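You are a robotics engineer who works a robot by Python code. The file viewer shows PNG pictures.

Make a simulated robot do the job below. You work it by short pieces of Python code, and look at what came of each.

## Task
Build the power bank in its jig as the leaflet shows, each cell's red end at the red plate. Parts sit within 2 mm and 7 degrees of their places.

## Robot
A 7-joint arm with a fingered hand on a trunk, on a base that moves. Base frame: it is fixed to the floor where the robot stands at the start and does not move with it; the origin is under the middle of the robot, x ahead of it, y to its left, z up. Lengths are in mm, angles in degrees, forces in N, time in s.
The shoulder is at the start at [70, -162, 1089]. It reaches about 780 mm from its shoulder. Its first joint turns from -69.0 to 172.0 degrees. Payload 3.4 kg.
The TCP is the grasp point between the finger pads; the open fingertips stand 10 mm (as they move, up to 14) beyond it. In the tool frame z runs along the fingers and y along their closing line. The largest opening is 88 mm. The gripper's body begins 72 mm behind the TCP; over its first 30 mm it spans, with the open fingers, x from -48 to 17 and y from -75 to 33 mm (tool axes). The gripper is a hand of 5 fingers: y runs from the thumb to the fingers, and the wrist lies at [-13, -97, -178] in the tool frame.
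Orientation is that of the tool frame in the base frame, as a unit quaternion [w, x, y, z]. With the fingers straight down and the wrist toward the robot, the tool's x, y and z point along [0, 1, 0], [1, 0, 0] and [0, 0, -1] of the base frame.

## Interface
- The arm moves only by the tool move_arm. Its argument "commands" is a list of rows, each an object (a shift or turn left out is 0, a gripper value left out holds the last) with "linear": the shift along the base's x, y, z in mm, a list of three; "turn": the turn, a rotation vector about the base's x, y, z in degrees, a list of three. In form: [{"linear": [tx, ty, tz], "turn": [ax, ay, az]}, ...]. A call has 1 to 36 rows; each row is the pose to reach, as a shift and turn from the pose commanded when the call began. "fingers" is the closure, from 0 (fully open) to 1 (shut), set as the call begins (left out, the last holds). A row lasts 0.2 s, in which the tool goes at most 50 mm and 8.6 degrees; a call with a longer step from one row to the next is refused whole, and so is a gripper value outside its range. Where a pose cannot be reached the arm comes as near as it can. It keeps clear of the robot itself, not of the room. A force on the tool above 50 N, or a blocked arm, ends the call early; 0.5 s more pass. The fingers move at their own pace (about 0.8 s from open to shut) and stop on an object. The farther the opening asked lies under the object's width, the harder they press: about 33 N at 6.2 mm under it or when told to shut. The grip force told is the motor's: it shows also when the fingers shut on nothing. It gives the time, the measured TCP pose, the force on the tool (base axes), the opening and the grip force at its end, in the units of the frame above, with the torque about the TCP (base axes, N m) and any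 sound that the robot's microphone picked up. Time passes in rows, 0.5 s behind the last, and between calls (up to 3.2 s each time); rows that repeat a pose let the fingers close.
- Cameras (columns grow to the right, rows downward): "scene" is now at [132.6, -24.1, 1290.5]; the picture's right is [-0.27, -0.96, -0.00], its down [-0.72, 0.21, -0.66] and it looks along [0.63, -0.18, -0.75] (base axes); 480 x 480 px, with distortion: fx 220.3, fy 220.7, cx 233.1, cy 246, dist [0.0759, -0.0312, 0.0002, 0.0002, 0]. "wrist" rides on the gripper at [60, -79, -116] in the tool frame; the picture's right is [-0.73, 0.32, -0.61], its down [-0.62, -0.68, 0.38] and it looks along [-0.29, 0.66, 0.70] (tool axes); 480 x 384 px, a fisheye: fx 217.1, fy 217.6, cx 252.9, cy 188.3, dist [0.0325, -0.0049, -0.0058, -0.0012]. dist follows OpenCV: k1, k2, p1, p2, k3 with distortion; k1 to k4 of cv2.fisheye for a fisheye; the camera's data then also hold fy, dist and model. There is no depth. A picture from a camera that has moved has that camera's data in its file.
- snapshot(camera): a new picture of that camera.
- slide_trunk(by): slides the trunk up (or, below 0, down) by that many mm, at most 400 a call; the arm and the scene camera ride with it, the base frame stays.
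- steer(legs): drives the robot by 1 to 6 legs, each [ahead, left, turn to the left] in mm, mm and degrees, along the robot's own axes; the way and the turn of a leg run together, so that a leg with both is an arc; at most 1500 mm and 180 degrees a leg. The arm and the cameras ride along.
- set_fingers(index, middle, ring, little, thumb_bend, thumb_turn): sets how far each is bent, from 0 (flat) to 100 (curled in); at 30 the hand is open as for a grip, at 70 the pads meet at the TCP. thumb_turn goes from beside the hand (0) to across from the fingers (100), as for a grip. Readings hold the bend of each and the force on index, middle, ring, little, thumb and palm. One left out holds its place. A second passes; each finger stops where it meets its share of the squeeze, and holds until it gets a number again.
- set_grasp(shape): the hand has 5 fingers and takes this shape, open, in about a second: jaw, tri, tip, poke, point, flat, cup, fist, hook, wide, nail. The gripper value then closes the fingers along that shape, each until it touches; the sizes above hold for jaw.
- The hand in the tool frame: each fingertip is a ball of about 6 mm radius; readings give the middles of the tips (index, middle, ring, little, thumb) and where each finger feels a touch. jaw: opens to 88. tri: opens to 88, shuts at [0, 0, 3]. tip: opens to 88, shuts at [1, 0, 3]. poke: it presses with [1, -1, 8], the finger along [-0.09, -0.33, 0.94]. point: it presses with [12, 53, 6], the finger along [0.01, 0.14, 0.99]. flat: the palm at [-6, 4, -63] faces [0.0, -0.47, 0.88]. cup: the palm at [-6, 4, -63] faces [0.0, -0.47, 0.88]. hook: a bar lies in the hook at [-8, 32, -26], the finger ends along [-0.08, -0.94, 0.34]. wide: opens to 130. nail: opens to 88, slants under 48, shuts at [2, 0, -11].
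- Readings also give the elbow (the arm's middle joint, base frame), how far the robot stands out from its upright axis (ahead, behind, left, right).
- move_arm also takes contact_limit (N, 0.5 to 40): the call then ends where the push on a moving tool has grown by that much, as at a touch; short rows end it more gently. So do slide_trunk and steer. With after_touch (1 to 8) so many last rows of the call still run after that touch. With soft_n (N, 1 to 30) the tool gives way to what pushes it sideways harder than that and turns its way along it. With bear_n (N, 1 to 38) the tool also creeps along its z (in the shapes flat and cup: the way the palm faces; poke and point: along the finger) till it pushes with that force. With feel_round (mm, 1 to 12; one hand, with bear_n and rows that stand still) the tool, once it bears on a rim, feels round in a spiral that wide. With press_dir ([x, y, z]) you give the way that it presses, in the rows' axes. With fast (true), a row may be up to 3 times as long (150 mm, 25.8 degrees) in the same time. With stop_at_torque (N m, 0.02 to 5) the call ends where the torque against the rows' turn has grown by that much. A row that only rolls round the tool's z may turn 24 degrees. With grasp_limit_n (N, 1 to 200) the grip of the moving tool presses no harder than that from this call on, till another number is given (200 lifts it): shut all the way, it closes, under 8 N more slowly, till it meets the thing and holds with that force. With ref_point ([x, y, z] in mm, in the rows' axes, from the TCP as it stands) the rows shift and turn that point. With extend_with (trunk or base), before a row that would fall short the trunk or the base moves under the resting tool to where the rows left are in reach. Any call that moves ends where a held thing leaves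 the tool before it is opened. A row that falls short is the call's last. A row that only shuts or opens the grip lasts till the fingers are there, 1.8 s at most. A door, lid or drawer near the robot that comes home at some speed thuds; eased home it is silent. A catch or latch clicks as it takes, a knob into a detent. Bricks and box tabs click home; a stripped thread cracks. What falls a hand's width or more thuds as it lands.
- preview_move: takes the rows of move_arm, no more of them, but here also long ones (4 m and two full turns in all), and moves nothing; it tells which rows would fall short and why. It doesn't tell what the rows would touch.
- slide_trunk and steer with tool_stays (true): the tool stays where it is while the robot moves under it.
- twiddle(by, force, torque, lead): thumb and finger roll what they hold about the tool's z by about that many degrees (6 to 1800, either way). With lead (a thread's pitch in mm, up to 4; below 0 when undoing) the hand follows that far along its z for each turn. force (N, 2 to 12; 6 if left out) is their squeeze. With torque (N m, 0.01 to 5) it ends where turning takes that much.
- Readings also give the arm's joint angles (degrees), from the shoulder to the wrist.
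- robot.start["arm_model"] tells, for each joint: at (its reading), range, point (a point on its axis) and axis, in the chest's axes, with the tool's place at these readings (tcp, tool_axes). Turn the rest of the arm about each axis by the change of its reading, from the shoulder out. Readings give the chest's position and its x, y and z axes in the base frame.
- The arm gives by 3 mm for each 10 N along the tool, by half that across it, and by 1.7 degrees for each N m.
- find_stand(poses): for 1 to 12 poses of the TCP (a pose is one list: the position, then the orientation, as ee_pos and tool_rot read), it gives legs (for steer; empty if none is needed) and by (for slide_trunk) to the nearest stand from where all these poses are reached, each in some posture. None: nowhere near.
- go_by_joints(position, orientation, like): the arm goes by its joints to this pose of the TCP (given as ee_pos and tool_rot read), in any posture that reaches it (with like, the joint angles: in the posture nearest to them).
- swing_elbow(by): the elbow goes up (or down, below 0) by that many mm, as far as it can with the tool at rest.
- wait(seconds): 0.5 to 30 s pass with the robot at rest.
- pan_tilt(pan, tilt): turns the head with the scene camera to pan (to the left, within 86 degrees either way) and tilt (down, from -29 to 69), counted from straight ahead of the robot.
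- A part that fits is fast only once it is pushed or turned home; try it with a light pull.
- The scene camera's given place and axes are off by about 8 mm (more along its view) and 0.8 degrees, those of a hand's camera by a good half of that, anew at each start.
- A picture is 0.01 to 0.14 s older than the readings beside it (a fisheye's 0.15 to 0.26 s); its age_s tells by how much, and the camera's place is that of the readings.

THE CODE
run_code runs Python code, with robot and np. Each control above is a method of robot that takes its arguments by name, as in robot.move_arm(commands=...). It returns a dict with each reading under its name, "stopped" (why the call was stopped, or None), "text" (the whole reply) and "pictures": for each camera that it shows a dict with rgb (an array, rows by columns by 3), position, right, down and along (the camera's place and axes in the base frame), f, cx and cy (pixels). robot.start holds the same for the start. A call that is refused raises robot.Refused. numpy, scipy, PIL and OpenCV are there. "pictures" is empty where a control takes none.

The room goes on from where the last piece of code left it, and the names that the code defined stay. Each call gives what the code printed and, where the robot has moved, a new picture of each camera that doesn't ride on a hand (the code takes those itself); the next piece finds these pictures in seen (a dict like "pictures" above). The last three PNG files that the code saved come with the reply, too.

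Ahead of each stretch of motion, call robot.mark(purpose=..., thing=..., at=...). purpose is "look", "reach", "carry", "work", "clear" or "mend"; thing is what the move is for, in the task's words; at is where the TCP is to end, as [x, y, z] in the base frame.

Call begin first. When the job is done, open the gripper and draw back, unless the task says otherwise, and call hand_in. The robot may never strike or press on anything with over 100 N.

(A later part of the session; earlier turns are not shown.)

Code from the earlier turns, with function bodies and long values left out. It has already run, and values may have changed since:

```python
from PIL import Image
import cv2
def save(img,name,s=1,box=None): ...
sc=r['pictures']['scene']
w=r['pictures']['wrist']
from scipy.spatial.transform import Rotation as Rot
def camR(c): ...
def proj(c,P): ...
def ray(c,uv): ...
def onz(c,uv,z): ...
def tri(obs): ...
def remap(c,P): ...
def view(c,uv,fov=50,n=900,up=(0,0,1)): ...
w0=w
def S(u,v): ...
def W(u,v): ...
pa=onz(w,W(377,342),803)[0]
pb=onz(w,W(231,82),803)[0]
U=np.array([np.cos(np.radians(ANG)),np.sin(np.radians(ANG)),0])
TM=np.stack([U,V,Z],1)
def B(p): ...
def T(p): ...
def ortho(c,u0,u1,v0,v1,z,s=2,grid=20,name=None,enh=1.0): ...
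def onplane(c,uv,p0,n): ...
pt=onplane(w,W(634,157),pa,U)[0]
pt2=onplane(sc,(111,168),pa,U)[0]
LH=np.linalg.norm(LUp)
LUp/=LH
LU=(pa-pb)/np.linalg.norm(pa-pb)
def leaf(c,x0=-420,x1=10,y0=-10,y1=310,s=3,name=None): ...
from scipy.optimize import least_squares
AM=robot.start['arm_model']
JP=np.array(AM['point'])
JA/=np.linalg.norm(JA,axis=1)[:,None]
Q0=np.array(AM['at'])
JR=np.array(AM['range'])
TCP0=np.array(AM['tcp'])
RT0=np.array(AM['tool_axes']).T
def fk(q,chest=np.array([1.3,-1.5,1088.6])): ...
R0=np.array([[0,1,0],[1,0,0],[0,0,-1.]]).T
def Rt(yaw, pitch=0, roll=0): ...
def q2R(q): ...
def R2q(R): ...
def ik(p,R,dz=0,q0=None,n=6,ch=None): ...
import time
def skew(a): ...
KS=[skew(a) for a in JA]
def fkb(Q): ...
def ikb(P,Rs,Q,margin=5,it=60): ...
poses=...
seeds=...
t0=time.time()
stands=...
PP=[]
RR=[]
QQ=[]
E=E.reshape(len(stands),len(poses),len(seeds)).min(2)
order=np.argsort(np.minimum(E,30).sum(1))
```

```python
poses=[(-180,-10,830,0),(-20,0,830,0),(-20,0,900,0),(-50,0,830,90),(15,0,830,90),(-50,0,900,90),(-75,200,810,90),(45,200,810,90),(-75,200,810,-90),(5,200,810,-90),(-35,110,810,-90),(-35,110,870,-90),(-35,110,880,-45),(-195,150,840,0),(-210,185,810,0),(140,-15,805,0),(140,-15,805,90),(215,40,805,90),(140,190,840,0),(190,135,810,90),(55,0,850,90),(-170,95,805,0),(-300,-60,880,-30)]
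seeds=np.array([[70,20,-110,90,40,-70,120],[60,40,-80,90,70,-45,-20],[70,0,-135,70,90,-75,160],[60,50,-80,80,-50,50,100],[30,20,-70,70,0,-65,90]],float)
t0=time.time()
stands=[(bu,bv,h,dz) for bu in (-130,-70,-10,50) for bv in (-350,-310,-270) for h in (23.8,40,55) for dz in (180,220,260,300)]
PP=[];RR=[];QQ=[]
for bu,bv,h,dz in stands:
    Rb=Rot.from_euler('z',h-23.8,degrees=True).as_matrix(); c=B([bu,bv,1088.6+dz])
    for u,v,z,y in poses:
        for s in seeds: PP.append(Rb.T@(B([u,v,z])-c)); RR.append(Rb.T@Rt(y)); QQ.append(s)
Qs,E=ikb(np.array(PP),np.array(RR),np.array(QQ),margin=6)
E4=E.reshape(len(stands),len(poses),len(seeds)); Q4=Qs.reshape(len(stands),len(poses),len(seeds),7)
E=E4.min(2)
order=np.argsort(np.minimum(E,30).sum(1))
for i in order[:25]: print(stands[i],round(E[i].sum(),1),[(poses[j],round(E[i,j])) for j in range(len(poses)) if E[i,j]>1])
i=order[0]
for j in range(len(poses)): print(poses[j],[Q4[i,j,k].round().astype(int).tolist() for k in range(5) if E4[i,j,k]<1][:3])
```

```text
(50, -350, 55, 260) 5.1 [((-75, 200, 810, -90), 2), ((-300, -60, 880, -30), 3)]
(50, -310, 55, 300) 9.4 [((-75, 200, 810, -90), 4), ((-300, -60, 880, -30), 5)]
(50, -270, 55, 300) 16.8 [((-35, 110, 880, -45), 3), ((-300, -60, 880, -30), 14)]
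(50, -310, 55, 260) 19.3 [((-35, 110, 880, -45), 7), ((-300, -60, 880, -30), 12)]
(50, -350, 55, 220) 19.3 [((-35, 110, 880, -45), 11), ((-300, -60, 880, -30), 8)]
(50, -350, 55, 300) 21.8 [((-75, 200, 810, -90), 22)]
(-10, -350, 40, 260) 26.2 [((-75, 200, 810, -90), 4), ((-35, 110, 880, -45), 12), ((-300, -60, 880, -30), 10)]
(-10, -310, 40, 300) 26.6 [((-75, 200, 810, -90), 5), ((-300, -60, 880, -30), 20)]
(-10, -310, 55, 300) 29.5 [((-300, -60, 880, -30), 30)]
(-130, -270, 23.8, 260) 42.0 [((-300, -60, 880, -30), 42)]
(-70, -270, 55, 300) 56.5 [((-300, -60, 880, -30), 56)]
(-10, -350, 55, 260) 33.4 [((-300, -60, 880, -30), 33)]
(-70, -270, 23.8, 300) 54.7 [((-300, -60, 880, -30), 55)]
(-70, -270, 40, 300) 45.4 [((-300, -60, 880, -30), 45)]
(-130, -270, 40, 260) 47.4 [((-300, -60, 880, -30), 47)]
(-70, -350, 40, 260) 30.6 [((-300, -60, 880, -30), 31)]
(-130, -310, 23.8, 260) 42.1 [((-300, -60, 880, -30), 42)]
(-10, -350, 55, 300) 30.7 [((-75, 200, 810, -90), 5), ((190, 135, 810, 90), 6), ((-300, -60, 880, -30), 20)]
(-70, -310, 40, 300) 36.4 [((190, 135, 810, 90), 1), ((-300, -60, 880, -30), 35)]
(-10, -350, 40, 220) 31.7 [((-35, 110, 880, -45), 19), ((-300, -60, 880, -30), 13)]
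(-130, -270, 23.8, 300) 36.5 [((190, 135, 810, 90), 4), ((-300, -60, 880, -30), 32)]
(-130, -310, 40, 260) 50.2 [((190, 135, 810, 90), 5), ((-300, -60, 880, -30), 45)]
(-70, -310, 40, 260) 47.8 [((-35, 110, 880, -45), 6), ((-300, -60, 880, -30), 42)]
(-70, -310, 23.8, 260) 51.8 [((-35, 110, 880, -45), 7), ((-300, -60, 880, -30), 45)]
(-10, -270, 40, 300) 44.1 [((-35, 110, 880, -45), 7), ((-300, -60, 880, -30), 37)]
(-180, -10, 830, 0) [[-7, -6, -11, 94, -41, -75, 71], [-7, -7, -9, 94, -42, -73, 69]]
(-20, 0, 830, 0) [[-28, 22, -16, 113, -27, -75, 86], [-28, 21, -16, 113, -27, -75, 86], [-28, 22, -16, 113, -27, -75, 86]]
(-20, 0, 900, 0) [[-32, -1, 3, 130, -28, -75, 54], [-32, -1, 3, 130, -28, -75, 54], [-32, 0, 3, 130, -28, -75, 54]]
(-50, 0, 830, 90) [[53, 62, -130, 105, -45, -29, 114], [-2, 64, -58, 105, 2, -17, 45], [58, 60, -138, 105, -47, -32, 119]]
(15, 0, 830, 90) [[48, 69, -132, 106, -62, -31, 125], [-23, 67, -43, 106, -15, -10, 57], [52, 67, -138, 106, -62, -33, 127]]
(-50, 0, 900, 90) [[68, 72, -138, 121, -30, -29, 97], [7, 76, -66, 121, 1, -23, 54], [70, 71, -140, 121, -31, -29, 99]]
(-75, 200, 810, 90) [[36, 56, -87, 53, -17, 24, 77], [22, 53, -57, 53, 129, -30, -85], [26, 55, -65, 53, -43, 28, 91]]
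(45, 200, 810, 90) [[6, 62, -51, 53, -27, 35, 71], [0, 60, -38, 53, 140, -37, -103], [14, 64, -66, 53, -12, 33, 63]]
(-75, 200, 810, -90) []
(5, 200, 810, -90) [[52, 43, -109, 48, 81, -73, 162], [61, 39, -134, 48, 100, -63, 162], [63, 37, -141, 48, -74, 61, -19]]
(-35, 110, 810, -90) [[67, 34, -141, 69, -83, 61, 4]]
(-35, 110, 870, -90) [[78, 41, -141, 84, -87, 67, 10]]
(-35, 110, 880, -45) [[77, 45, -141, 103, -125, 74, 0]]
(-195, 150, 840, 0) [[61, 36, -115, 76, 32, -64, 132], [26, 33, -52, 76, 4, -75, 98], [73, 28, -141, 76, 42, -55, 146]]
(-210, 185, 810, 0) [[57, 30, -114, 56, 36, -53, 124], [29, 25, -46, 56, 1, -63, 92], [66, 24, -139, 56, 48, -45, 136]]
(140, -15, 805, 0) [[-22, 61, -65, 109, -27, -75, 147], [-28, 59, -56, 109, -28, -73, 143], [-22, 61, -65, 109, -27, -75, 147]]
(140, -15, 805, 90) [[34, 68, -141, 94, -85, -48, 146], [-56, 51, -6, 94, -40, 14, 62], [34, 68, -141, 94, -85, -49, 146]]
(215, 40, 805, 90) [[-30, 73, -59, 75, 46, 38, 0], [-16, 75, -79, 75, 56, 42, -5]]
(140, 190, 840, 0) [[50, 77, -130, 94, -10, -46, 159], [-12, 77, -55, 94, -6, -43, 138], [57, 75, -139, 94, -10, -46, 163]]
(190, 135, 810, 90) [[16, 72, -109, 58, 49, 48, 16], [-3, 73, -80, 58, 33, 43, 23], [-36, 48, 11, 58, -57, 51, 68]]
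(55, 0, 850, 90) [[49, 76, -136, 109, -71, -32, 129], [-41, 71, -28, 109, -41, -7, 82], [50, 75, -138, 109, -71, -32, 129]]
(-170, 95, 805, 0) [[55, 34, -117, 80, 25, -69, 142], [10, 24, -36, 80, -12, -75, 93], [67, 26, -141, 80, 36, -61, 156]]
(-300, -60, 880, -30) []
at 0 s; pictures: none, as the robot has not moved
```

```python
CAMP=np.array([60,-79,-116.]); 
Rs_=q2R(robot.start['tool_rot']); ps_=np.array(robot.start['ee_pos'])
print('cam in tool',Rs_.T@(w0['position']-ps_)); CAMR=camR(w0)@Rs_; print(CAMR)
def fakecam(p,R):
    c=dict(w0); c['position']=p+R@CAMP; M=CAMR@R.T; c['right'],c['down'],c['along']=M; return c
def track(path,bu,bv,h,dz,q):
    Rb=Rot.from_euler('z',h-23.8,degrees=True).as_matrix(); c=B([bu,bv,1088.6+dz]); out=[]
    mid=JR.mean(1); half=(JR[:,1]-JR[:,0])/2; q=np.array(q,float)
    for a,b in zip(path[:-1],path[1:]):
        worst=0
        for s in np.linspace(0,1,9)[1:]:
            x=np.array(a)*(1-s)+np.array(b)*s; P=Rb.T@(B(x[:3])-c); R=Rb.T@Rt(x[3]); qp=q.copy()
            def f(qq):
                p_,R_,_,_=fkb(qq[None]); return np.r_[p_[0]-P,200*Rot.from_matrix(R_[0]@R.T).as_rotvec(),2*((qq-mid)/half)**5,0.02*(qq-qp)]
            o=least_squares(f,np.clip(q,JR[:,0]+.1,JR[:,1]-.1),bounds=(JR[:,0],JR[:,1]),max_nfev=25); q=o.x; worst=max(worst,np.linalg.norm(o.fun[:6]))
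        out.append((b,q.round().astype(int).tolist(),round(worst,1)))
    return out
for st in [(-100,-300,30,260),(-30,-330,40,260)]:
    print(st)
    Rb=Rot.from_euler('z',st[2]-23.8,degrees=True).as_matrix(); p0=T(B([st[0],st[1],0])+Rb@np.array([404,112,1027+st[3]]))
    path=[tuple(p0)+(st[2],),(-280,-50,885,10),(-180,-10,880,0),(-180,-10,830,0),(0,0,860,0),(-75,200,860,-90),(-75,200,810,-90),(-75,200,870,-90),(-20,0,880,90),(-35,110,860,-90),(-35,110,810,-90),(-35,110,870,-90),(-20,0,880,90),(190,135,810,90)]
    for o in track(path,*st,Q0): print('  ',o)
c=fakecam(B([-280,-50,885]),Rt(10)); print(T(c['position']))
for x,y in [(-10,100),(-10,180),(-160,100),(-160,180),(-400,270),(-400,180),(-400,0),(0,0)]:
    P=pa+x*LU+y*LUp; print(x,y,proj(c,P).round(),np.linalg.norm(P-c['position']).round())
```

```text
cam in tool [  59.51352703  -78.26819452 -118.23180548]
[[-0.72547014  0.32515597 -0.60655597]
 [-0.62431227 -0.68183817  0.38123817]
 [-0.28972243  0.65521941  0.69768059]]
(-100, -300, 30, 260)
   ((-280, -50, 885, 10), [77, -14, -147, 108, 43, -81, 168], np.float64(8.0))
   ((-180, -10, 880, 0), [75, 8, -147, 117, 33, -81, 168], np.float64(28.5))
   ((-180, -10, 830, 0), [65, 9, -147, 107, 26, -81, 167], np.float64(27.8))
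   ((0, 0, 860, 0), [-35, 46, -32, 125, -27, -68, 94], np.float64(31.8))
   ((-75, 200, 860, -90), [31, -23, 49, 71, -76, -80, 94], np.float64(0.1))
   ((-75, 200, 810, -90), [34, -20, 59, 56, -82, -71, 104], np.float64(0.1))
   ((-75, 200, 870, -90), [31, -23, 49, 72, -75, -81, 93], np.float64(4.3))
   ((-20, 0, 880, 90), [-16, 74, -46, 118, 49, -14, -19], np.float64(0.1))
   ((-35, 110, 860, -90), [4, -23, 31, 95, -59, -81, 91], np.float64(30.4))
   ((-35, 110, 810, -90), [9, -23, 36, 84, -62, -81, 97], np.float64(26.8))
   ((-35, 110, 870, -90), [3, -23, 30, 97, -58, -81, 90], np.float64(36.0))
   ((-20, 0, 880, 90), [-8, 75, -56, 118, 41, -12, -9], np.float64(2.4))
   ((190, 135, 810, 90), [20, 66, -91, 43, 2, 54, 34], np.float64(0.1))
(-30, -330, 40, 260)
   ((-280, -50, 885, 10), [77, -6, -142, 99, 45, -79, 161], np.float64(0.1))
   ((-180, -10, 880, 0), [77, 7, -147, 111, 39, -81, 172], np.float64(7.4))
   ((-180, -10, 830, 0), [67, 7, -146, 101, 34, -81, 171], np.float64(6.5))
   ((0, 0, 860, 0), [-16, 53, -51, 123, -20, -81, 110], np.float64(25.7))
   ((-75, 200, 860, -90), [48, -20, 79, 59, -97, -71, 103], np.float64(0.1))
   ((-75, 200, 810, -90), [52, -11, 99, 39, -119, -62, 118], np.float64(0.0))
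   ((-75, 200, 870, -90), [66, -19, 114, 62, -129, -54, 109], np.float64(0.0))
   ((-20, 0, 880, 90), [53, -23, 147, 109, -164, 81, -4], np.float64(145.9))
   ((-35, 110, 860, -90), [76, -23, 140, 88, -142, -28, 112], np.float64(103.2))
   ((-35, 110, 810, -90), [64, -23, 132, 76, -136, -33, 113], np.float64(0.1))
   ((-35, 110, 870, -90), [78, -23, 141, 90, -143, -27, 112], np.float64(0.1))
   ((-20, 0, 880, 90), [53, -23, 147, 109, -164, 81, -4], np.float64(145.9))
   ((190, 135, 810, 90), [-21, 51, 1, 52, -65, 60, 64], np.float64(140.5))
[-325.37025915 -138.21870315 1001.        ]
-10 100 [[280. 151.]] 199.0
-10 180 [[348.  96.]] 205.0
-160 100 [[173.  38.]] 231.0
-160 180 [[235. -18.]] 236.0
-400 270 [[ 175. -104.]] 433.0
-400 180 [[125. -72.]] 413.0
-400 0 [[48. 19.]] 430.0
0 0 [[213. 218.]] 235.0
at 0 s; pictures: none, as the robot has not moved
```

```python
phases={'case':[(-280,-50,885,12),(-180,-10,830,0),(-180,-10,880,0),(0,0,840,0),(0,0,880,0)],
'plates':[(-195,150,840,0),(-195,150,910,0),(-20,30,900,0),(-20,-30,850,0),(-20,-30,900,0),(140,190,840,0)],
'cells':[(-75,200,810,90),(45,200,810,90),(-50,0,830,90),(15,0,880,90)],
'flipfar':[(-75,200,810,-90),(5,200,810,-90),(-75,200,850,-90),(-50,150,870,-45),(-30,100,870,0),(-20,0,870,90)],
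'flipnear':[(-35,110,810,-90),(-35,110,850,-90),(-30,110,870,-45),(-30,100,870,0),(-20,0,870,90)],
'flat':[(140,-15,805,0),(140,-15,870,0),(140,60,805,0),(-20,0,870,0)],
'board':[(215,40,805,0),(215,40,805,90),(190,135,810,90),(45,0,850,90),(45,0,880,0)],
'lid':[(-170,95,805,0),(-170,95,880,0),(0,0,880,0),(-210,185,810,0),(-210,185,810,90)]}
seeds=np.array([[70,20,-110,90,40,-70,120],[60,40,-80,90,70,-45,-20],[70,0,-135,70,90,-75,160],[30,20,-60,70,0,-65,90]],float)
dzs=[40,120,200,280,360]
stands=[(bu,bv,h) for bu in (-150,-70,10,90) for bv in (-450,-390,-330) for h in (10,25,40,55)]
allp=[(k,p) for k in phases for p in phases[k]]
t0=time.time()
PP=[];RR=[];QQ=[]
Rts={y:Rt(y) for y in set(p[3] for k,p in allp)}
for bu,bv,h in stands:
    Rb=Rot.from_euler('z',h-23.8,degrees=True).as_matrix()
    for dz in dzs:
        c=B([bu,bv,1088.6+dz])
        for k,(u,v,z,y) in allp:
            for s in seeds: PP.append(Rb.T@(B([u,v,z])-c)); RR.append(Rb.T@Rts[y]); QQ.append(s)
Qs,E=ikb(np.array(PP),np.array(RR),np.array(QQ),margin=7,it=40)
E=E.reshape(len(stands),len(dzs),len(allp),len(seeds)).min(3)
sco=[]
for i,st in enumerate(stands):
    d={}
    for k in phases:
        idx=[j for j,(kk,p) in enumerate(allp) if kk==k]; d[k]=E[i][:,idx].max(1)
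    sco.append((sum(v.min() for v in d.values()),st,d))
sco.sort(key=lambda x:x[0])
for s,st,d in sco[:10]:
    print(st,round(s,1)); print('    ',{k:v.round().astype(int).tolist() for k,v in d.items()})
print(time.time()-t0)
```

```text
(-150, -330, 25) 0.0
     {'case': [103, 70, 9, 0, 0], 'plates': [132, 102, 39, 0, 0], 'cells': [6, 0, 0, 12, 54], 'flipfar': [53, 29, 9, 0, 36], 'flipnear': [81, 51, 22, 23, 0], 'flat': [107, 69, 3, 0, 0], 'board': [84, 53, 0, 25, 66], 'lid': [103, 78, 74, 0, 35]}
(-70, -330, 40) 0.0
     {'case': [131, 93, 22, 0, 0], 'plates': [157, 113, 46, 0, 0], 'cells': [29, 4, 0, 0, 34], 'flipfar': [79, 45, 17, 0, 32], 'flipnear': [89, 64, 32, 15, 0], 'flat': [128, 86, 12, 0, 0], 'board': [116, 79, 17, 0, 41], 'lid': [131, 93, 22, 0, 27]}
(10, -330, 55) 0.0
     {'case': [134, 93, 24, 0, 0], 'plates': [151, 106, 42, 0, 0], 'cells': [49, 20, 0, 0, 22], 'flipfar': [106, 54, 20, 0, 34], 'flipnear': [60, 67, 38, 8, 0], 'flat': [134, 84, 33, 0, 0], 'board': [139, 97, 25, 0, 24], 'lid': [134, 93, 24, 0, 27]}
(-70, -390, 40) 5.3
     {'case': [89, 59, 14, 0, 0], 'plates': [116, 90, 29, 0, 0], 'cells': [0, 0, 0, 22, 65], 'flipfar': [59, 30, 0, 18, 61], 'flipnear': [84, 46, 31, 5, 10], 'flat': [86, 52, 0, 0, 0], 'board': [81, 51, 0, 25, 66], 'lid': [89, 59, 0, 13, 59]}
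(10, -390, 55) 7.3
     {'case': [97, 66, 19, 0, 0], 'plates': [113, 93, 29, 0, 0], 'cells': [11, 0, 0, 9, 52], 'flipfar': [80, 35, 0, 19, 62], 'flipnear': [18, 50, 19, 0, 12], 'flat': [89, 58, 7, 0, 0], 'board': [99, 68, 5, 7, 49], 'lid': [97, 66, 3, 12, 59]}
(-70, -330, 55) 9.7
     {'case': [124, 117, 21, 0, 0], 'plates': [156, 116, 47, 0, 0], 'cells': [29, 0, 0, 0, 35], 'flipfar': [100, 35, 16, 0, 17], 'flipnear': [80, 35, 29, 0, 0], 'flat': [130, 85, 31, 0, 0], 'board': [111, 81, 32, 10, 51], 'lid': [124, 117, 27, 0, 14]}
(-150, -330, 10) 10.9
     {'case': [88, 57, 0, 0, 0], 'plates': [113, 90, 29, 0, 0], 'cells': [0, 0, 0, 25, 67], 'flipfar': [31, 16, 3, 16, 59], 'flipnear': [46, 38, 31, 18, 8], 'flat': [87, 52, 0, 0, 0], 'board': [77, 47, 0, 30, 70], 'lid': [88, 57, 0, 12, 57]}
(-70, -450, 55) 12.8
     {'case': [62, 33, 21, 0, 0], 'plates': [79, 56, 5, 0, 26], 'cells': [0, 0, 22, 55, 96], 'flipfar': [65, 17, 0, 35, 78], 'flipnear': [100, 0, 0, 0, 25], 'flat': [52, 20, 7, 0, 1], 'board': [39, 12, 33, 61, 100], 'lid': [51, 22, 0, 34, 78]}
(-70, -330, 25) 13.6
     {'case': [109, 79, 13, 0, 0], 'plates': [122, 103, 35, 0, 0], 'cells': [23, 0, 0, 0, 42], 'flipfar': [45, 24, 8, 10, 53], 'flipnear': [54, 40, 41, 37, 4], 'flat': [101, 70, 0, 0, 0], 'board': [112, 80, 13, 0, 40], 'lid': [109, 79, 11, 1, 49]}
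(10, -330, 40) 16.1
     {'case': [111, 86, 23, 1, 0], 'plates': [108, 92, 26, 0, 0], 'cells': [46, 18, 0, 0, 28], 'flipfar': [60, 34, 20, 11, 53], 'flipnear': [72, 48, 31, 22, 5], 'flat': [112, 77, 8, 0, 0], 'board': [129, 95, 20, 0, 18], 'lid': [111, 86, 10, 0, 46]}
16.136414051055908
at 0 s; pictures: none, as the robot has not moved
```

```python
LOG=[]
def show(r,full=False):
    global last
    last=r
    R=q2R(r['tool_rot']); M=Rot.from_euler('z',23.8,degrees=True).as_matrix()@R
    yaw=np.degrees(np.arctan2(-M[1,0]*-1,M[0,0])) if False else np.degrees(np.arctan2(-M[0,0],M[1,0]))
    e=Rot.from_matrix(Rt(yaw).T@R).as_euler('XYZ',degrees=True)
    print('t',r['time'],'T',T(r['ee_pos']).round(1),'yaw %.1f p %.1f r %.1f'%(yaw,e[0],e[1]),'F',(np.array(r['wrist_force'])@TM).round(1),'gap',r['finger_gap'],'gf',r['gripper_force'],'stop',r['stopped'],'q',r['joint angles'])
    if full: print(r['text'])
robot.mark(purpose='look',thing='leaflet',at=B([-416,-98,1027]).tolist())
r=robot.slide_trunk(by=290,tool_stays=True); show(r,True)
if r['stopped'] is None:
    r=robot.steer(legs=[[203,64,16.2]]); show(r,True)
PICS={}
def snap(name,cam='wrist',n=1):
    ims=[]
    for i in range(n):
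        r=robot.snapshot(camera=cam); c=r['pictures'][cam]; ims.append(c['rgb'].astype(float))
    c=dict(c); c['rgb']=np.clip(np.mean(ims,0)+.5,0,255).astype(np.uint8); c['ee']=np.array(last['ee_pos']); c['R']=q2R(last['tool_rot']); c['tips']=np.array(last['fingertips'])
    PICS[name]=c; return c
c=snap('l1',n=3)
save(c['rgb'],'a.png',2); leaf(c,name='b.png')
```

```text
t 4.8 T [-174.6 -147.4 1026.2] yaw 23.8 p -0.0 r 0.2 F [-0.1 -0.4  0.1] gap 87.5 gf 0.0 stop None q [93.4, -9.7, -130.2, 105.3, 47.0, -72.1, 134.3]
time: 4.8
ee_pos: [405.6, 112.2, 1026.2]
tool_rot: [-0.001, 0.707, 0.707, 0.001]
wrist_force: [-0.3, 0.2, 0.1]
ft_torque: [0.0, 0.02, 0.03]
finger_gap: 87.5
gripper_force: 0.0
shape: jaw
bend: [30.0, 30.0, 30.0, 30.0, 30.0, 97.0]
finger forces: [0.0, 0.1, 0.0, 0.1, 0.1, 0.0]
fingertips: [[4.9, 49.0, 2.2], [-8.3, 50.3, 2.8], [-23.4, 50.5, 0.5], [-36.0, 47.5, -16.7], [0.6, -50.1, 0.8]]
joint angles: [93.4, -9.7, -130.2, 105.3, 47.0, -72.1, 134.3]
elbow: [372.8, -87.6, 1378.9]
trunk travel left (down, up): [-865.0, 75.0]
robot x, y, heading: [0.5, 2.8, 0.1]
stands out: [469.0, 261.0, 261.0, 261.0]
chest position: [0.8, 0.8, 1377.0]
chest axes: [[1.0, 0.0, -0.0008], [0.0, 1.0, 0.0004], [0.0008, -0.0004, 1.0]]
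head pan, tilt: [-15.9, 48.8]
t 7.0 T [-420.4  -99.4 1027.9] yaw 40.2 p 0.2 r 0.1 F [-1.  0.  0.] gap 87.5 gf 0.2 stop None q [93.5, -9.6, -130.1, 105.3, 47.0, -72.1, 134.3]
time: 7.0
ee_pos: [548.7, 317.8, 1027.9]
tool_rot: [-0.002, 0.599, 0.801, -0.001]
wrist_force: [0.4, 0.9, 0.0]
ft_torque: [-0.03, 0.04, -0.01]
finger_gap: 87.5
gripper_force: 0.2
shape: jaw
bend: [30.0, 30.0, 30.0, 30.0, 30.0, 97.0]
finger forces: [0.1, 0.1, 0.0, 0.1, 0.0, 0.1]
fingertips: [[4.9, 49.0, 2.2], [-8.3, 50.3, 2.8], [-23.4, 50.5, 0.5], [-36.0, 47.5, -16.7], [0.6, -50.1, 0.8]]
joint angles: [93.5, -9.6, -130.1, 105.3, 47.0, -72.1, 134.3]
elbow: [571.9, 116.2, 1380.0]
trunk travel left (down, up): [-864.0, 76.0]
robot x, y, heading: [191.9, 90.4, 16.6]
stands out: [470.0, 261.0, 261.0, 261.0]
chest position: [193.5, 94.6, 1377.2]
chest axes: [[0.9583, 0.2857, -0.0018], [-0.2857, 0.9583, 0.0], [0.0017, 0.0005, 1.0]]
head pan, tilt: [-15.9, 48.8]
at 7 s; pictures: scene, a.png, b.png
```

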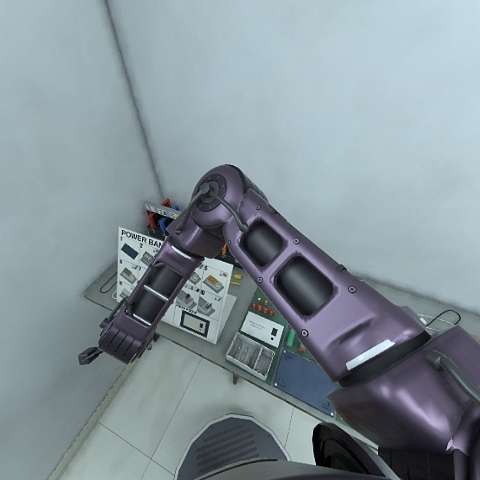

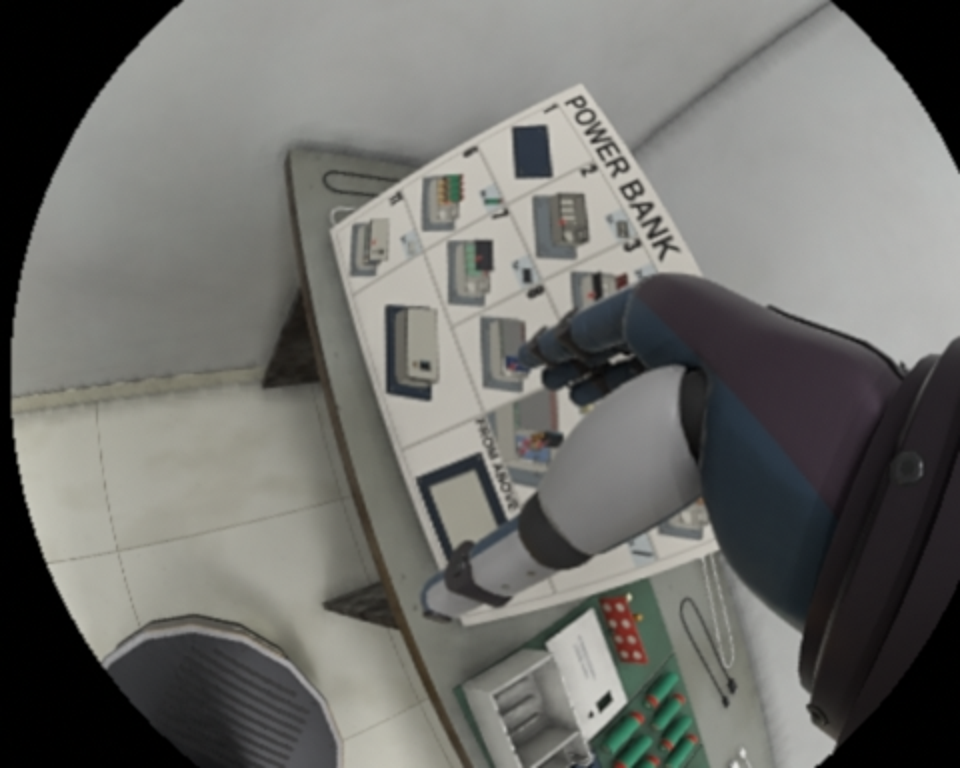

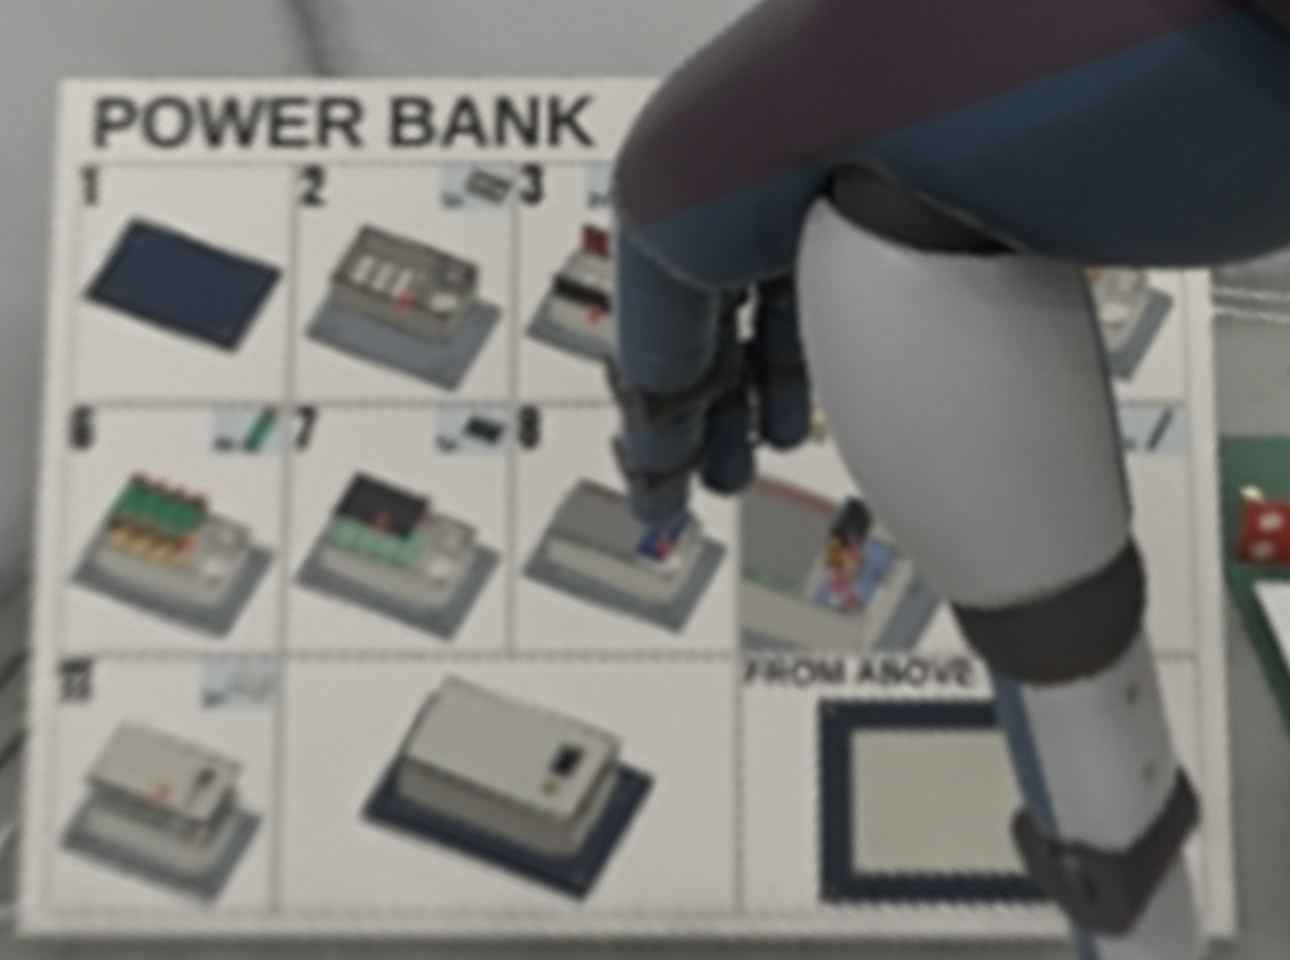

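```python
from scipy.spatial.transform import Slerp
from scipy.ndimage import uniform_filter1d
def cur(): return np.array(last['ee_pos'],float), q2R(last['tool_rot'])
def mkrows(wps,v=180,wv=38,blend=0.0,start=None,ease=True):
    # wps: list of (table point, R or None[, speed])
    p0,R0_=cur() if start is None else start
    Ps=[p0];Rs=[R0_];ts=[0]
    for wp in wps:
        p=B(wp[0]); R=Rs[-1] if wp[1] is None else wp[1]; vv=wp[2] if len(wp)>2 else v
        a=np.degrees(np.linalg.norm(Rot.from_matrix(R@Rs[-1].T).as_rotvec()))
        ts.append(ts[-1]+max(np.linalg.norm(p-Ps[-1])/vv,a/wv,1e-3)); Ps.append(p);Rs.append(R)
    Ps=np.array(Ps); sl=Slerp(ts,Rot.from_matrix(Rs)); Tt=ts[-1]
    pad=blend if blend>0 else 0
    n=max(1,int(np.ceil((Tt+pad)/0.2-1e-6))); rows=[]
    for i in range(1,n+1):
        t=i/n*(Tt+pad)
        tt=np.clip(t-np.linspace(0,pad,9),0,Tt) if pad>0 else np.array([min(t,Tt)])
        p=np.mean([np.interp(tt,ts,Ps[:,k]) for k in range(3)],1)
        R=sl(tt).mean().as_matrix()
        rows.append({'linear':(p-p0).round(2).tolist(),'turn':np.degrees(Rot.from_matrix(R@R0_.T).as_rotvec()).round(2).tolist()})
    return rows
def prev(wps,**k):
    rows=mkrows(wps,**k); r=robot.preview_move(commands=rows[:36]); print(len(rows),'rows:',r['text']); return r
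def go(wps,v=180,wv=38,blend=0.3,hold=0,**k):
    rows=mkrows(wps,v,wv,blend); rows+= [rows[-1]]*hold
    assert len(rows)<=36,len(rows)
    r=robot.move_arm(commands=rows,**k); show(r); return r
def mark(purpose,thing,p): robot.mark(purpose=purpose,thing=thing,at=[round(float(x),1) for x in B(p)])
c=PICS['l1']
ortho(c,-300,100,-100,280,802,2.5,20,'a.png')
prev([((-290,-65,895),Rt(10)),((-178,-10,900),Rt(0)),((-178,-10,830),Rt(0)),((-178,-10,860),Rt(0)),((0,0,860),Rt(0))])
```

```text
17 rows: would fall short: row 6, 7, 8, 9, 10, 11, 12, 13, 14, 15, 16, 17 (row 6: joint 3, 6 at its end (1 is at the shoulder); short by 12.0 mm and 1.0 degrees; another posture of the arm reaches the last pose; with extend_with the robot looks for a place from which the rows are in reach)
fingertips at the last pose, as now bent (base frame): [[516.0, -123.0, 859.0], [511.0, -136.0, 858.0], [505.0, -149.0, 861.0], [498.0, -160.0, 877.0], [423.0, -88.0, 859.0]]
at 7 s; pictures: scene, a.png
```

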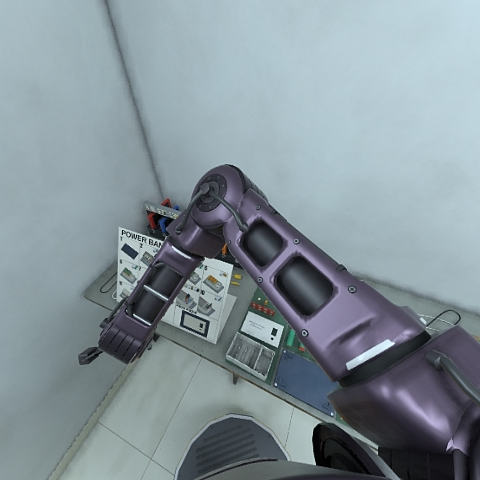

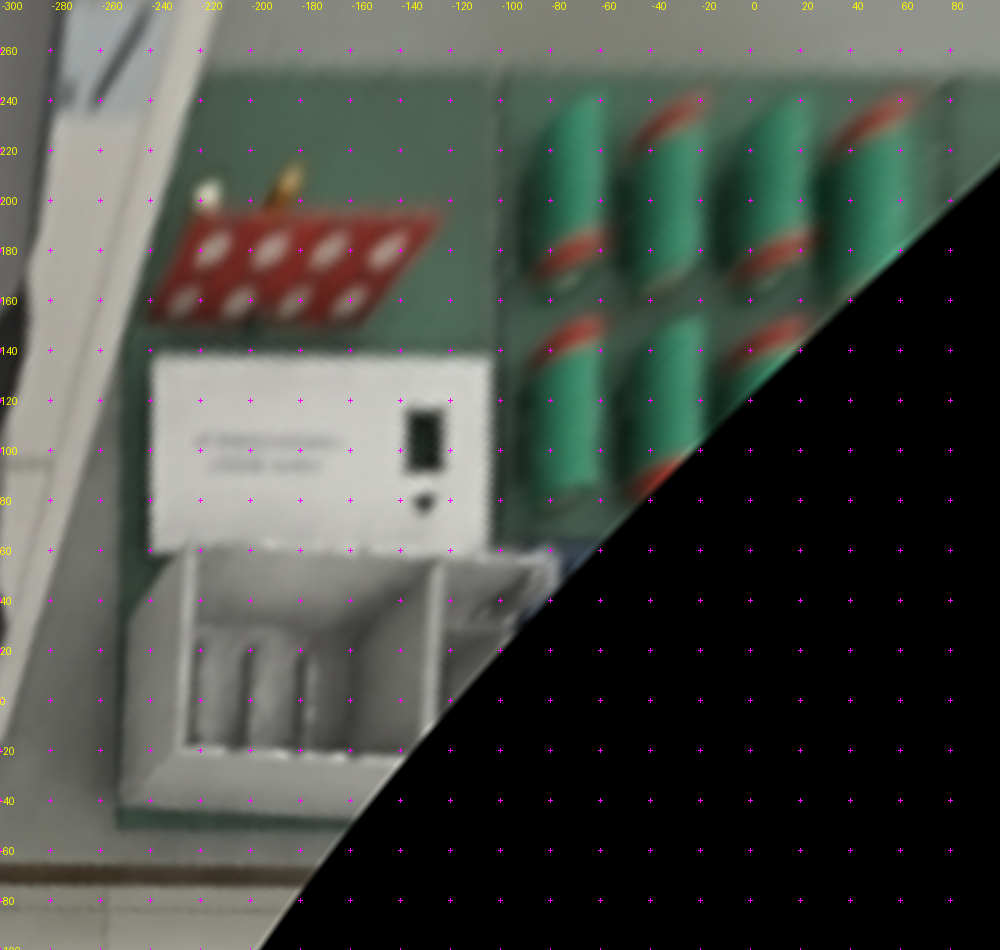

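```python
def chest():
    return np.array(last['chest position']), np.array(last['chest axes']).T
def sols(p,R,dz=0,n=60,margin=2):
    c,Rc=chest(); c=c+[0,0,dz]
    rng=np.random.default_rng(1); Q=rng.uniform([-60,-20,-145,30,-120,-80,-100],[110,90,60,130,120,60,170],(n,7))
    Qs,E=ikb(np.tile(Rc.T@(B(p)-c),(n,1)),np.tile(Rc.T@R,(n,1,1)),Q,margin=margin,it=60)
    ok=Qs[E<0.5]; 
    if len(ok)==0: return 'none %.0f'%E.min()
    ok=ok[np.argsort(ok[:,2])]; out=[]
    for q in ok:
        if all(np.abs(q-o).max()>22 for o in out): out.append(q)
    return [q.round().astype(int).tolist() for q in out]
for p,y in [((-420,-99,1028),40),((-350,-80,960),25),((-290,-65,895),10),((-178,-10,900),0),((-178,-10,830),0),((0,0,860),0),((-195,150,840),0),((-20,-30,900),0),((140,190,840),0),((-20,0,850),90),((-75,200,810),-90),((-35,110,810),-90)]:
    print(p,y)
    s=sols(p,Rt(y))
    if isinstance(s,str): print('   ',s)
    else:
        for q in s: print('   ',q)
```

```text
(-420, -99, 1028) 40
    [105, -21, -142, 105, -127, 58, -33]
    [92, -8, -128, 105, 46, -74, 133]
(-350, -80, 960) 25
    [89, -13, -145, 107, -134, 73, -20]
    [86, -10, -141, 107, 44, -77, 156]
    [-9, -16, -33, 107, 137, 79, -140]
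    [-9, -16, -33, 107, -43, -79, 40]
(-290, -65, 895) 10
    [-11, -6, -34, 102, -44, -79, 64]
    [-11, -6, -34, 102, 136, 79, -116]
(-178, -10, 900) 0
    [-20, 5, -22, 116, 144, 79, -116]
    [-20, 5, -22, 116, -36, -79, 64]
    [-25, -18, -3, 116, 139, 62, -139]
    [-25, -19, -3, 116, -41, -61, 40]
(-178, -10, 830) 0
    [-8, 20, -43, 100, -28, -79, 92]
    [-8, 20, -43, 100, 152, 79, -88]
    [-19, 3, -20, 100, 141, 65, -109]
    [-20, -4, -13, 100, -41, -61, 65]
    [-22, -21, 4, 100, 135, 47, -134]
(0, 0, 860) 0
    [2, 61, -80, 117, 160, 79, -48]
    [1, 61, -80, 117, -20, -79, 131]
    [-16, 58, -58, 117, -23, -75, 121]
    [-21, 55, -50, 117, 156, 73, -63]
    [-33, 47, -32, 117, -26, -68, 104]
    [-43, 22, -5, 117, 156, 54, -107]
    [-43, 18, -2, 117, -24, -53, 68]
    [-40, -6, 17, 117, -13, -44, 33]
    [-35, -19, 29, 117, -2, -42, 8]
(-195, 150, 840) 0
    [69, 25, -145, 83, -153, 57, -27]
    [68, 26, -142, 83, 26, -58, 150]
    [56, 35, -117, 83, 18, -64, 133]
    [55, 35, -117, 83, -162, 64, -47]
    [36, 38, -84, 83, 8, -69, 113]
    [17, 32, -52, 83, -4, -69, 93]
    [8, 22, -29, 83, -13, -67, 76]
    [5, 15, -19, 83, 162, 64, -113]
    [2, 1, 0, 83, -26, -58, 50]
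    [6, -17, 25, 83, -34, -47, 25]
(-20, -30, 900) 0
    [-33, 47, -36, 128, 152, 79, -77]
    [-33, 47, -36, 128, -28, -79, 103]
    [-47, 19, -7, 128, 152, 62, -110]
    [-47, 16, -6, 128, -28, -61, 67]
    [-46, -9, 11, 128, -18, -49, 35]
(140, 190, 840) 0
    [50, 69, -137, 80, -26, -38, 170]
    [39, 72, -120, 80, 155, 35, -18]
    [30, 73, -107, 80, -24, -34, 156]
    [7, 73, -77, 80, -21, -31, 143]
    [-3, 72, -62, 80, 161, 29, -44]
    [-9, 71, -53, 80, -17, -29, 131]
    [-25, 64, -27, 80, -8, -26, 109]
    [-31, 55, -8, 80, 4, -26, 81]
    [-31, 45, 5, 80, 14, -28, 57]
    [-30, 41, 10, 80, -162, 29, -133]
    [-25, 28, 26, 80, 25, -35, 19]
    [-15, 15, 45, 80, 26, -44, -9]
    [-14, 14, 46, 80, -154, 44, 169]
    [-2, 5, 64, 80, 23, -51, -31]
    [9, 2, 79, 80, -162, 56, 133]
    [19, 1, 93, 80, 13, -59, -61]
(-20, 0, 850) 90
    [45, 68, -128, 102, -77, -21, 127]
    [28, 71, -105, 102, -77, -14, 122]
    [25, 72, -101, 102, 104, 13, -60]
    [8, 72, -80, 102, -71, -7, 111]
    [3, 71, -73, 102, 116, 5, -78]
    [-4, 71, -66, 102, -45, -3, 81]
    [-7, 70, -61, 102, -19, -2, 55]
    [-9, 69, -58, 102, 12, -2, 23]
    [-10, 69, -57, 102, -162, 2, -163]
    [-12, 69, -55, 102, 39, -3, -5]
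    [-16, 68, -49, 102, 61, -5, -29]
    [-21, 66, -41, 102, -108, 8, 138]
    [-33, 55, -19, 102, 77, -21, -57]
    [-36, 50, -11, 102, -104, 28, 120]
    [-35, 25, 13, 102, -113, 55, 106]
    [-34, 22, 16, 102, 66, -58, -76]
(-75, 200, 810) -90
    [58, 20, -145, 34, -72, 62, -25]
    [58, 20, -143, 34, 106, -62, 155]
    [50, 25, -109, 34, -105, 72, -25]
    [49, 26, -105, 34, 72, -73, 155]
    [44, 26, -84, 34, -125, 79, -28]
    [33, 0, 40, 34, -60, -77, 119]
    [34, 0, 44, 34, 117, 76, -62]
    [38, -4, 64, 34, -82, -70, 116]
    [39, -4, 67, 34, 95, 69, -64]
    [50, -4, 109, 34, -127, -56, 120]
    [57, 0, 136, 34, 21, 51, -51]
(-35, 110, 810) -90
    [64, 30, -145, 72, -94, 57, 7]
    [52, 39, -117, 72, -112, 72, 3]
    [15, -15, 45, 72, -60, -79, 103]
    [15, -15, 45, 72, 120, 79, -77]
    [52, -21, 118, 72, -115, -37, 101]
    [63, -12, 142, 72, 28, 25, -58]
at 7 s; pictures: none, as the robot has not moved
```

```python
def fkw(q):
    c,Rc=chest(); p,R,P,A=fkb(np.array(q,float)[None]); return c+Rc@p[0],Rc@R[0],c+P[0]@Rc.T
LN=np.cross(LU,LUp); print(LN@TM)
HANDPTS=np.array([[x,y,z] for x in (-48,20) for y in (-57,62) for z in (9,-109)]+[[60,-79,-116]],float)
def solnear(p,R,q):
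    c,Rc=chest(); Qs,E=ikb((Rc.T@(B(p)-c))[None],(Rc.T@R)[None],np.array(q,float)[None],margin=2); return Qs[0],E[0]
q1,e=solnear((-290,-65,895),Rt(10),[-15,-12,-25,102,-48,-72,55]); print(q1.round(),e)
q0=np.array(last['joint angles'])
for s in np.linspace(0,1,11):
    p,R,P=fkw(q0*(1-s)+q1*s); H=p+HANDPTS@R.T
    print(round(s,1),T(p).round(),'leaf clear',((H-pa)@LN).min().round(),'zmin',H[:,2].min().round(),'elbow',T(P[3]).round())
```

```text
[ 0.02468    -0.89958594  0.43588191]
[-15. -13. -26. 102. -49. -71.  56.] 1.6975338792100953e-13
0.0 [-421. -100. 1028.] leaf clear 96.0 zmin 1019.0 elbow [-246.    5. 1377.]
0.1 [-444. -196. 1029.] leaf clear 180.0 zmin 1008.0 elbow [-246.   -3. 1324.]
0.2 [-467. -268. 1054.] leaf clear 259.0 zmin 1025.0 elbow [-240.  -16. 1274.]
0.3 [-491. -309. 1091.] leaf clear 311.0 zmin 1057.0 elbow [-227.  -36. 1228.]
0.4 [-515. -315. 1125.] leaf clear 322.0 zmin 1083.0 elbow [-210.  -60. 1186.]
0.5 [-535. -289. 1144.] leaf clear 303.0 zmin 1097.0 elbow [-187.  -89. 1150.]
0.6 [-541. -239. 1137.] leaf clear 260.0 zmin 1089.0 elbow [-161. -121. 1121.]
0.7 [-526. -179. 1100.] leaf clear 192.0 zmin 1056.0 elbow [-130. -156. 1099.]
0.8 [-481. -122. 1039.] leaf clear 115.0 zmin 1001.0 elbow [ -97. -194. 1084.]
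0.9 [-402.  -81.  965.] leaf clear 53.0 zmin 939.0 elbow [ -61. -233. 1079.]
1.0 [-290.  -65.  895.] leaf clear 19.0 zmin 886.0 elbow [ -25. -272. 1083.]
at 7 s; pictures: none, as the robot has not moved
```

```python
P=(-292,-68,897)
mark('look','leaflet',P)
try:
    r=robot.go_by_joints(position=B(P).tolist(),orientation=R2q(Rt(10)),like=[-15,-13,-26,102,-49,-71,56]); show(r,True)
    c=snap('l2',n=4)
    save(c['rgb'],'a.png',2); leaf(c,-260,10,0,270,4.5,name='b.png')
except robot.Refused as e: print(e)
```

```text
t 11.2 T [-291.2  -67.5  897.3] yaw 10.0 p 0.3 r 0.4 F [ 0.4 -0.2  0.2] gap 87.5 gf 0.1 stop None q [-11.0, -7.3, -33.4, 101.7, -44.4, -78.3, 62.9]
time: 11.2
ee_pos: [525.8, 186.7, 897.3]
tool_rot: [-0.004, 0.787, 0.617, 0.001]
wrist_force: [-0.3, -0.3, 0.2]
ft_torque: [0.02, 0.01, -0.01]
finger_gap: 87.5
gripper_force: 0.1
shape: jaw
bend: [30.0, 30.0, 30.0, 30.0, 30.0, 97.0]
finger forces: [0.0, 0.1, 0.0, 0.0, 0.1, 0.0]
fingertips: [[4.9, 49.0, 2.2], [-8.3, 50.3, 2.8], [-23.4, 50.5, 0.5], [-36.0, 47.5, -16.7], [0.6, -50.1, 0.8]]
joint angles: [-11.0, -7.3, -33.4, 101.7, -44.4, -78.3, 62.9]
elbow: [257.2, 1.3, 1075.8]
trunk travel left (down, up): [-864.0, 76.0]
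robot x, y, heading: [191.9, 90.5, 16.6]
stands out: [402.0, 261.0, 261.0, 261.0]
chest position: [192.3, 91.9, 1378.0]
chest axes: [[0.9583, 0.2857, 0.0002], [-0.2857, 0.9583, 0.0006], [0.0, -0.0006, 1.0]]
head pan, tilt: [-15.9, 48.8]
at 11 s; pictures: scene, a.png, b.png
```

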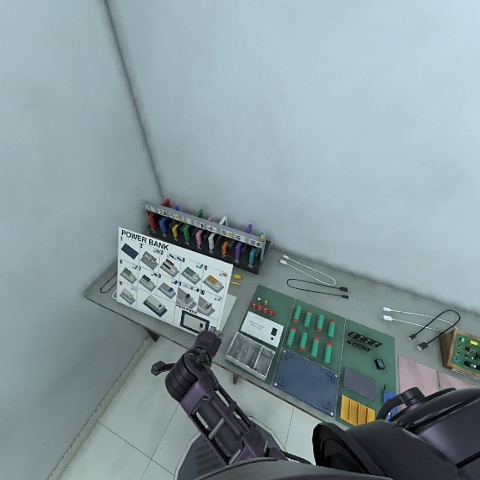

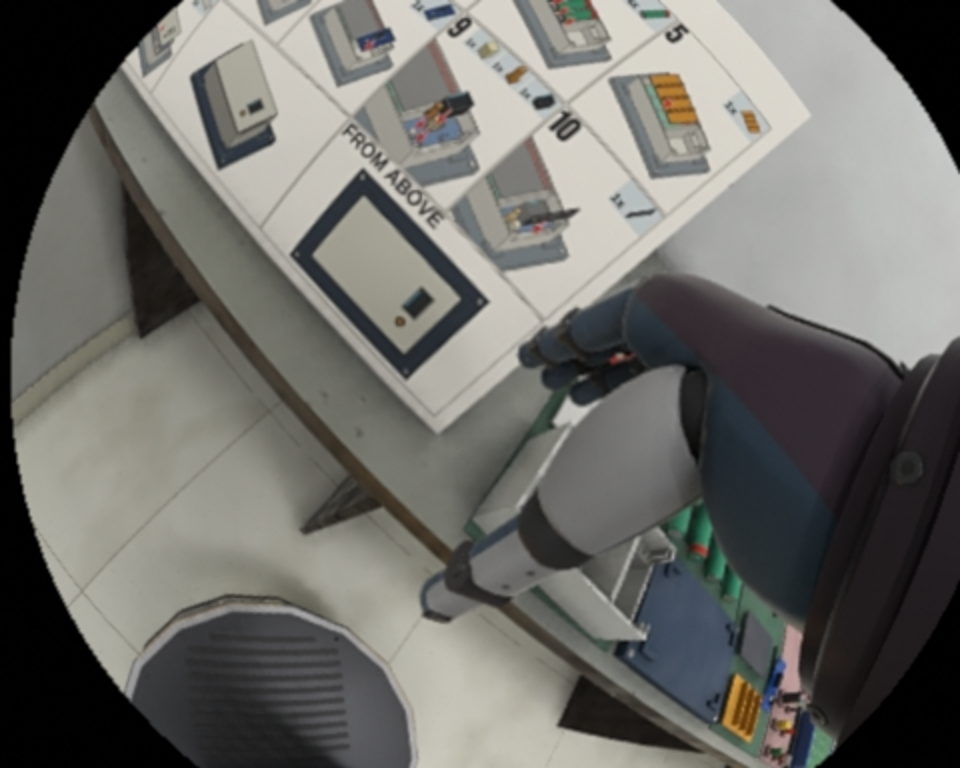

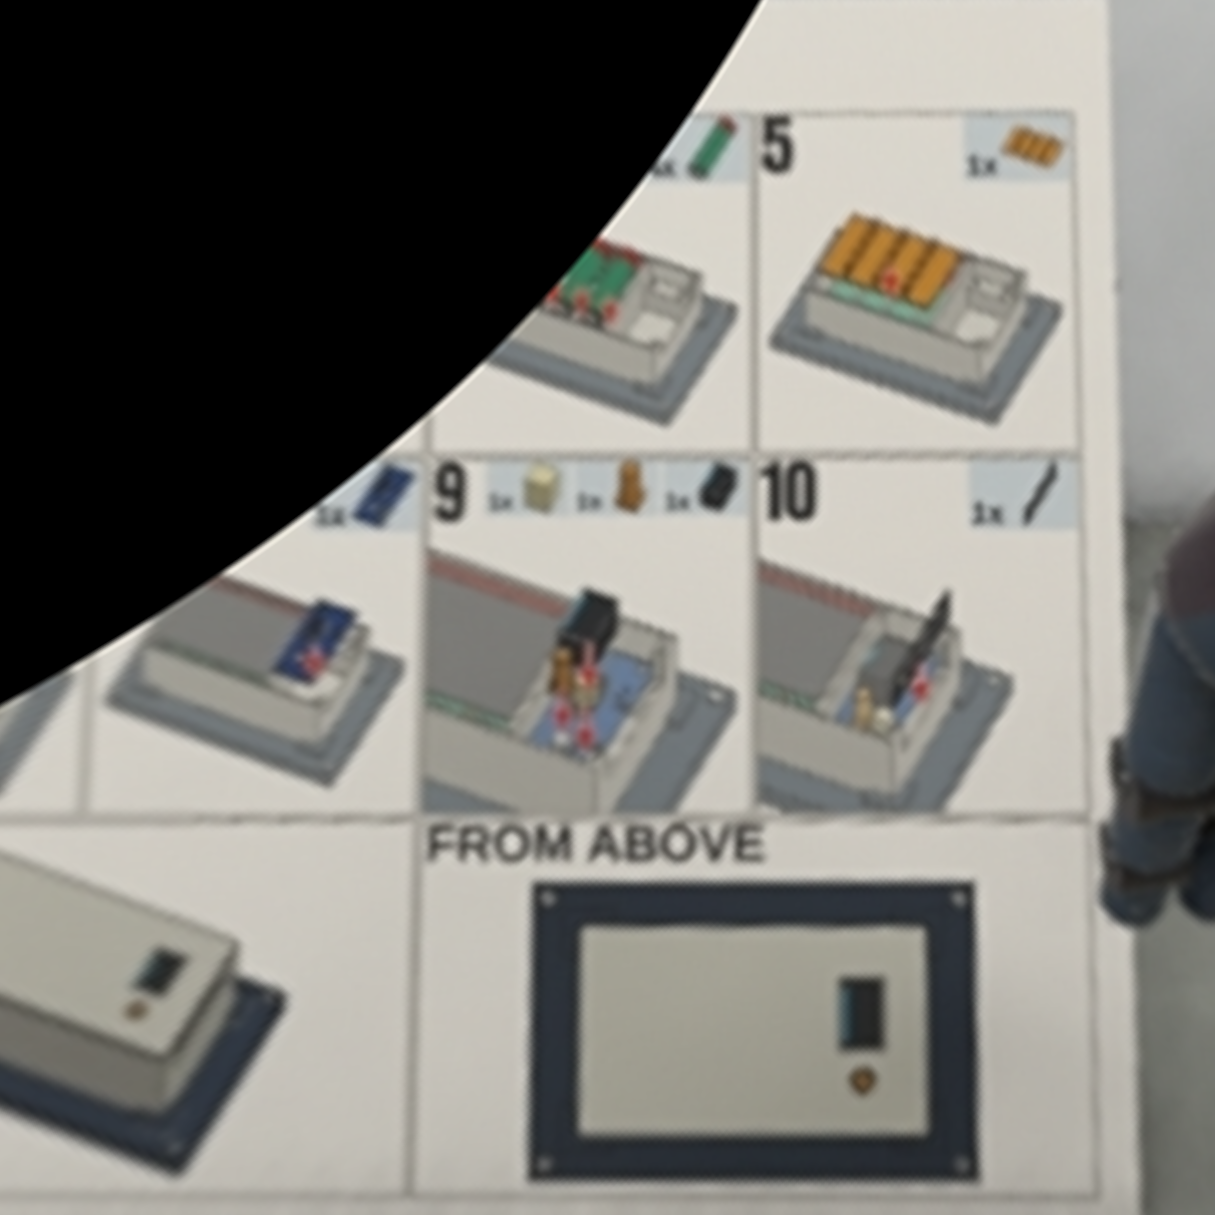

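```python
def snap(name,cam='wrist',n=6):
    ims=[]
    for i in range(n):
        r=robot.snapshot(camera=cam); c=r['pictures'][cam]; ims.append(c['rgb'].astype(np.float32))
    c=dict(c); c['raw']=np.mean(ims,0); c['rgb']=np.clip(c['raw']+.5,0,255).astype(np.uint8); c['ee']=np.array(last['ee_pos']); c['R']=q2R(last['tool_rot']); c['tips']=np.array(last['fingertips']); c['sd']=float(np.std(ims,0).mean())
    PICS[name]=c; return c
def sharp(c,sig=0.9,k=0.01):
    im=c.get('raw',c['rgb']).astype(float); im=np.pad(im,((16,16),(16,16),(0,0)),mode='reflect'); H,W_=im.shape[:2]
    fy=np.fft.fftfreq(H)[:,None]; fx=np.fft.fftfreq(W_)[None]; G=np.exp(-2*np.pi**2*sig**2*(fx**2+fy**2)); F=G*(1+k)/(G*G+k)
    out=np.stack([np.fft.ifft2(np.fft.fft2(im[...,i])*F).real for i in range(3)],-1)[16:-16,16:-16]
    d=dict(c); d['rgb']=np.clip(out,0,255).astype(np.uint8); return d
t0=time.time(); c=snap('l2',n=24); print(time.time()-t0,c['sd'],robot.snapshot(camera='wrist').get('time'))
def remap(c,P):
    sh=P.shape[:2]; uv=proj(c,P.reshape(-1,3)).reshape(sh+(2,)).astype(np.float32)
    return cv2.remap(c['rgb'],uv[...,0],uv[...,1],cv2.INTER_LANCZOS4)
leaf(sharp(c,0.8,0.01),-170,-10,85,175,9,name='a.png')
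leaf(sharp(c,0.8,0.01),-260,-10,5,100,5.5,name='b.png')
s2=snap('s2','scene',6)
ortho(s2,-300,300,-100,280,802,2.2,20,'c.png')
```

```text
8.22037959098816 4.6551194190979 None
at 11 s; pictures: a.png, b.png, c.png
```

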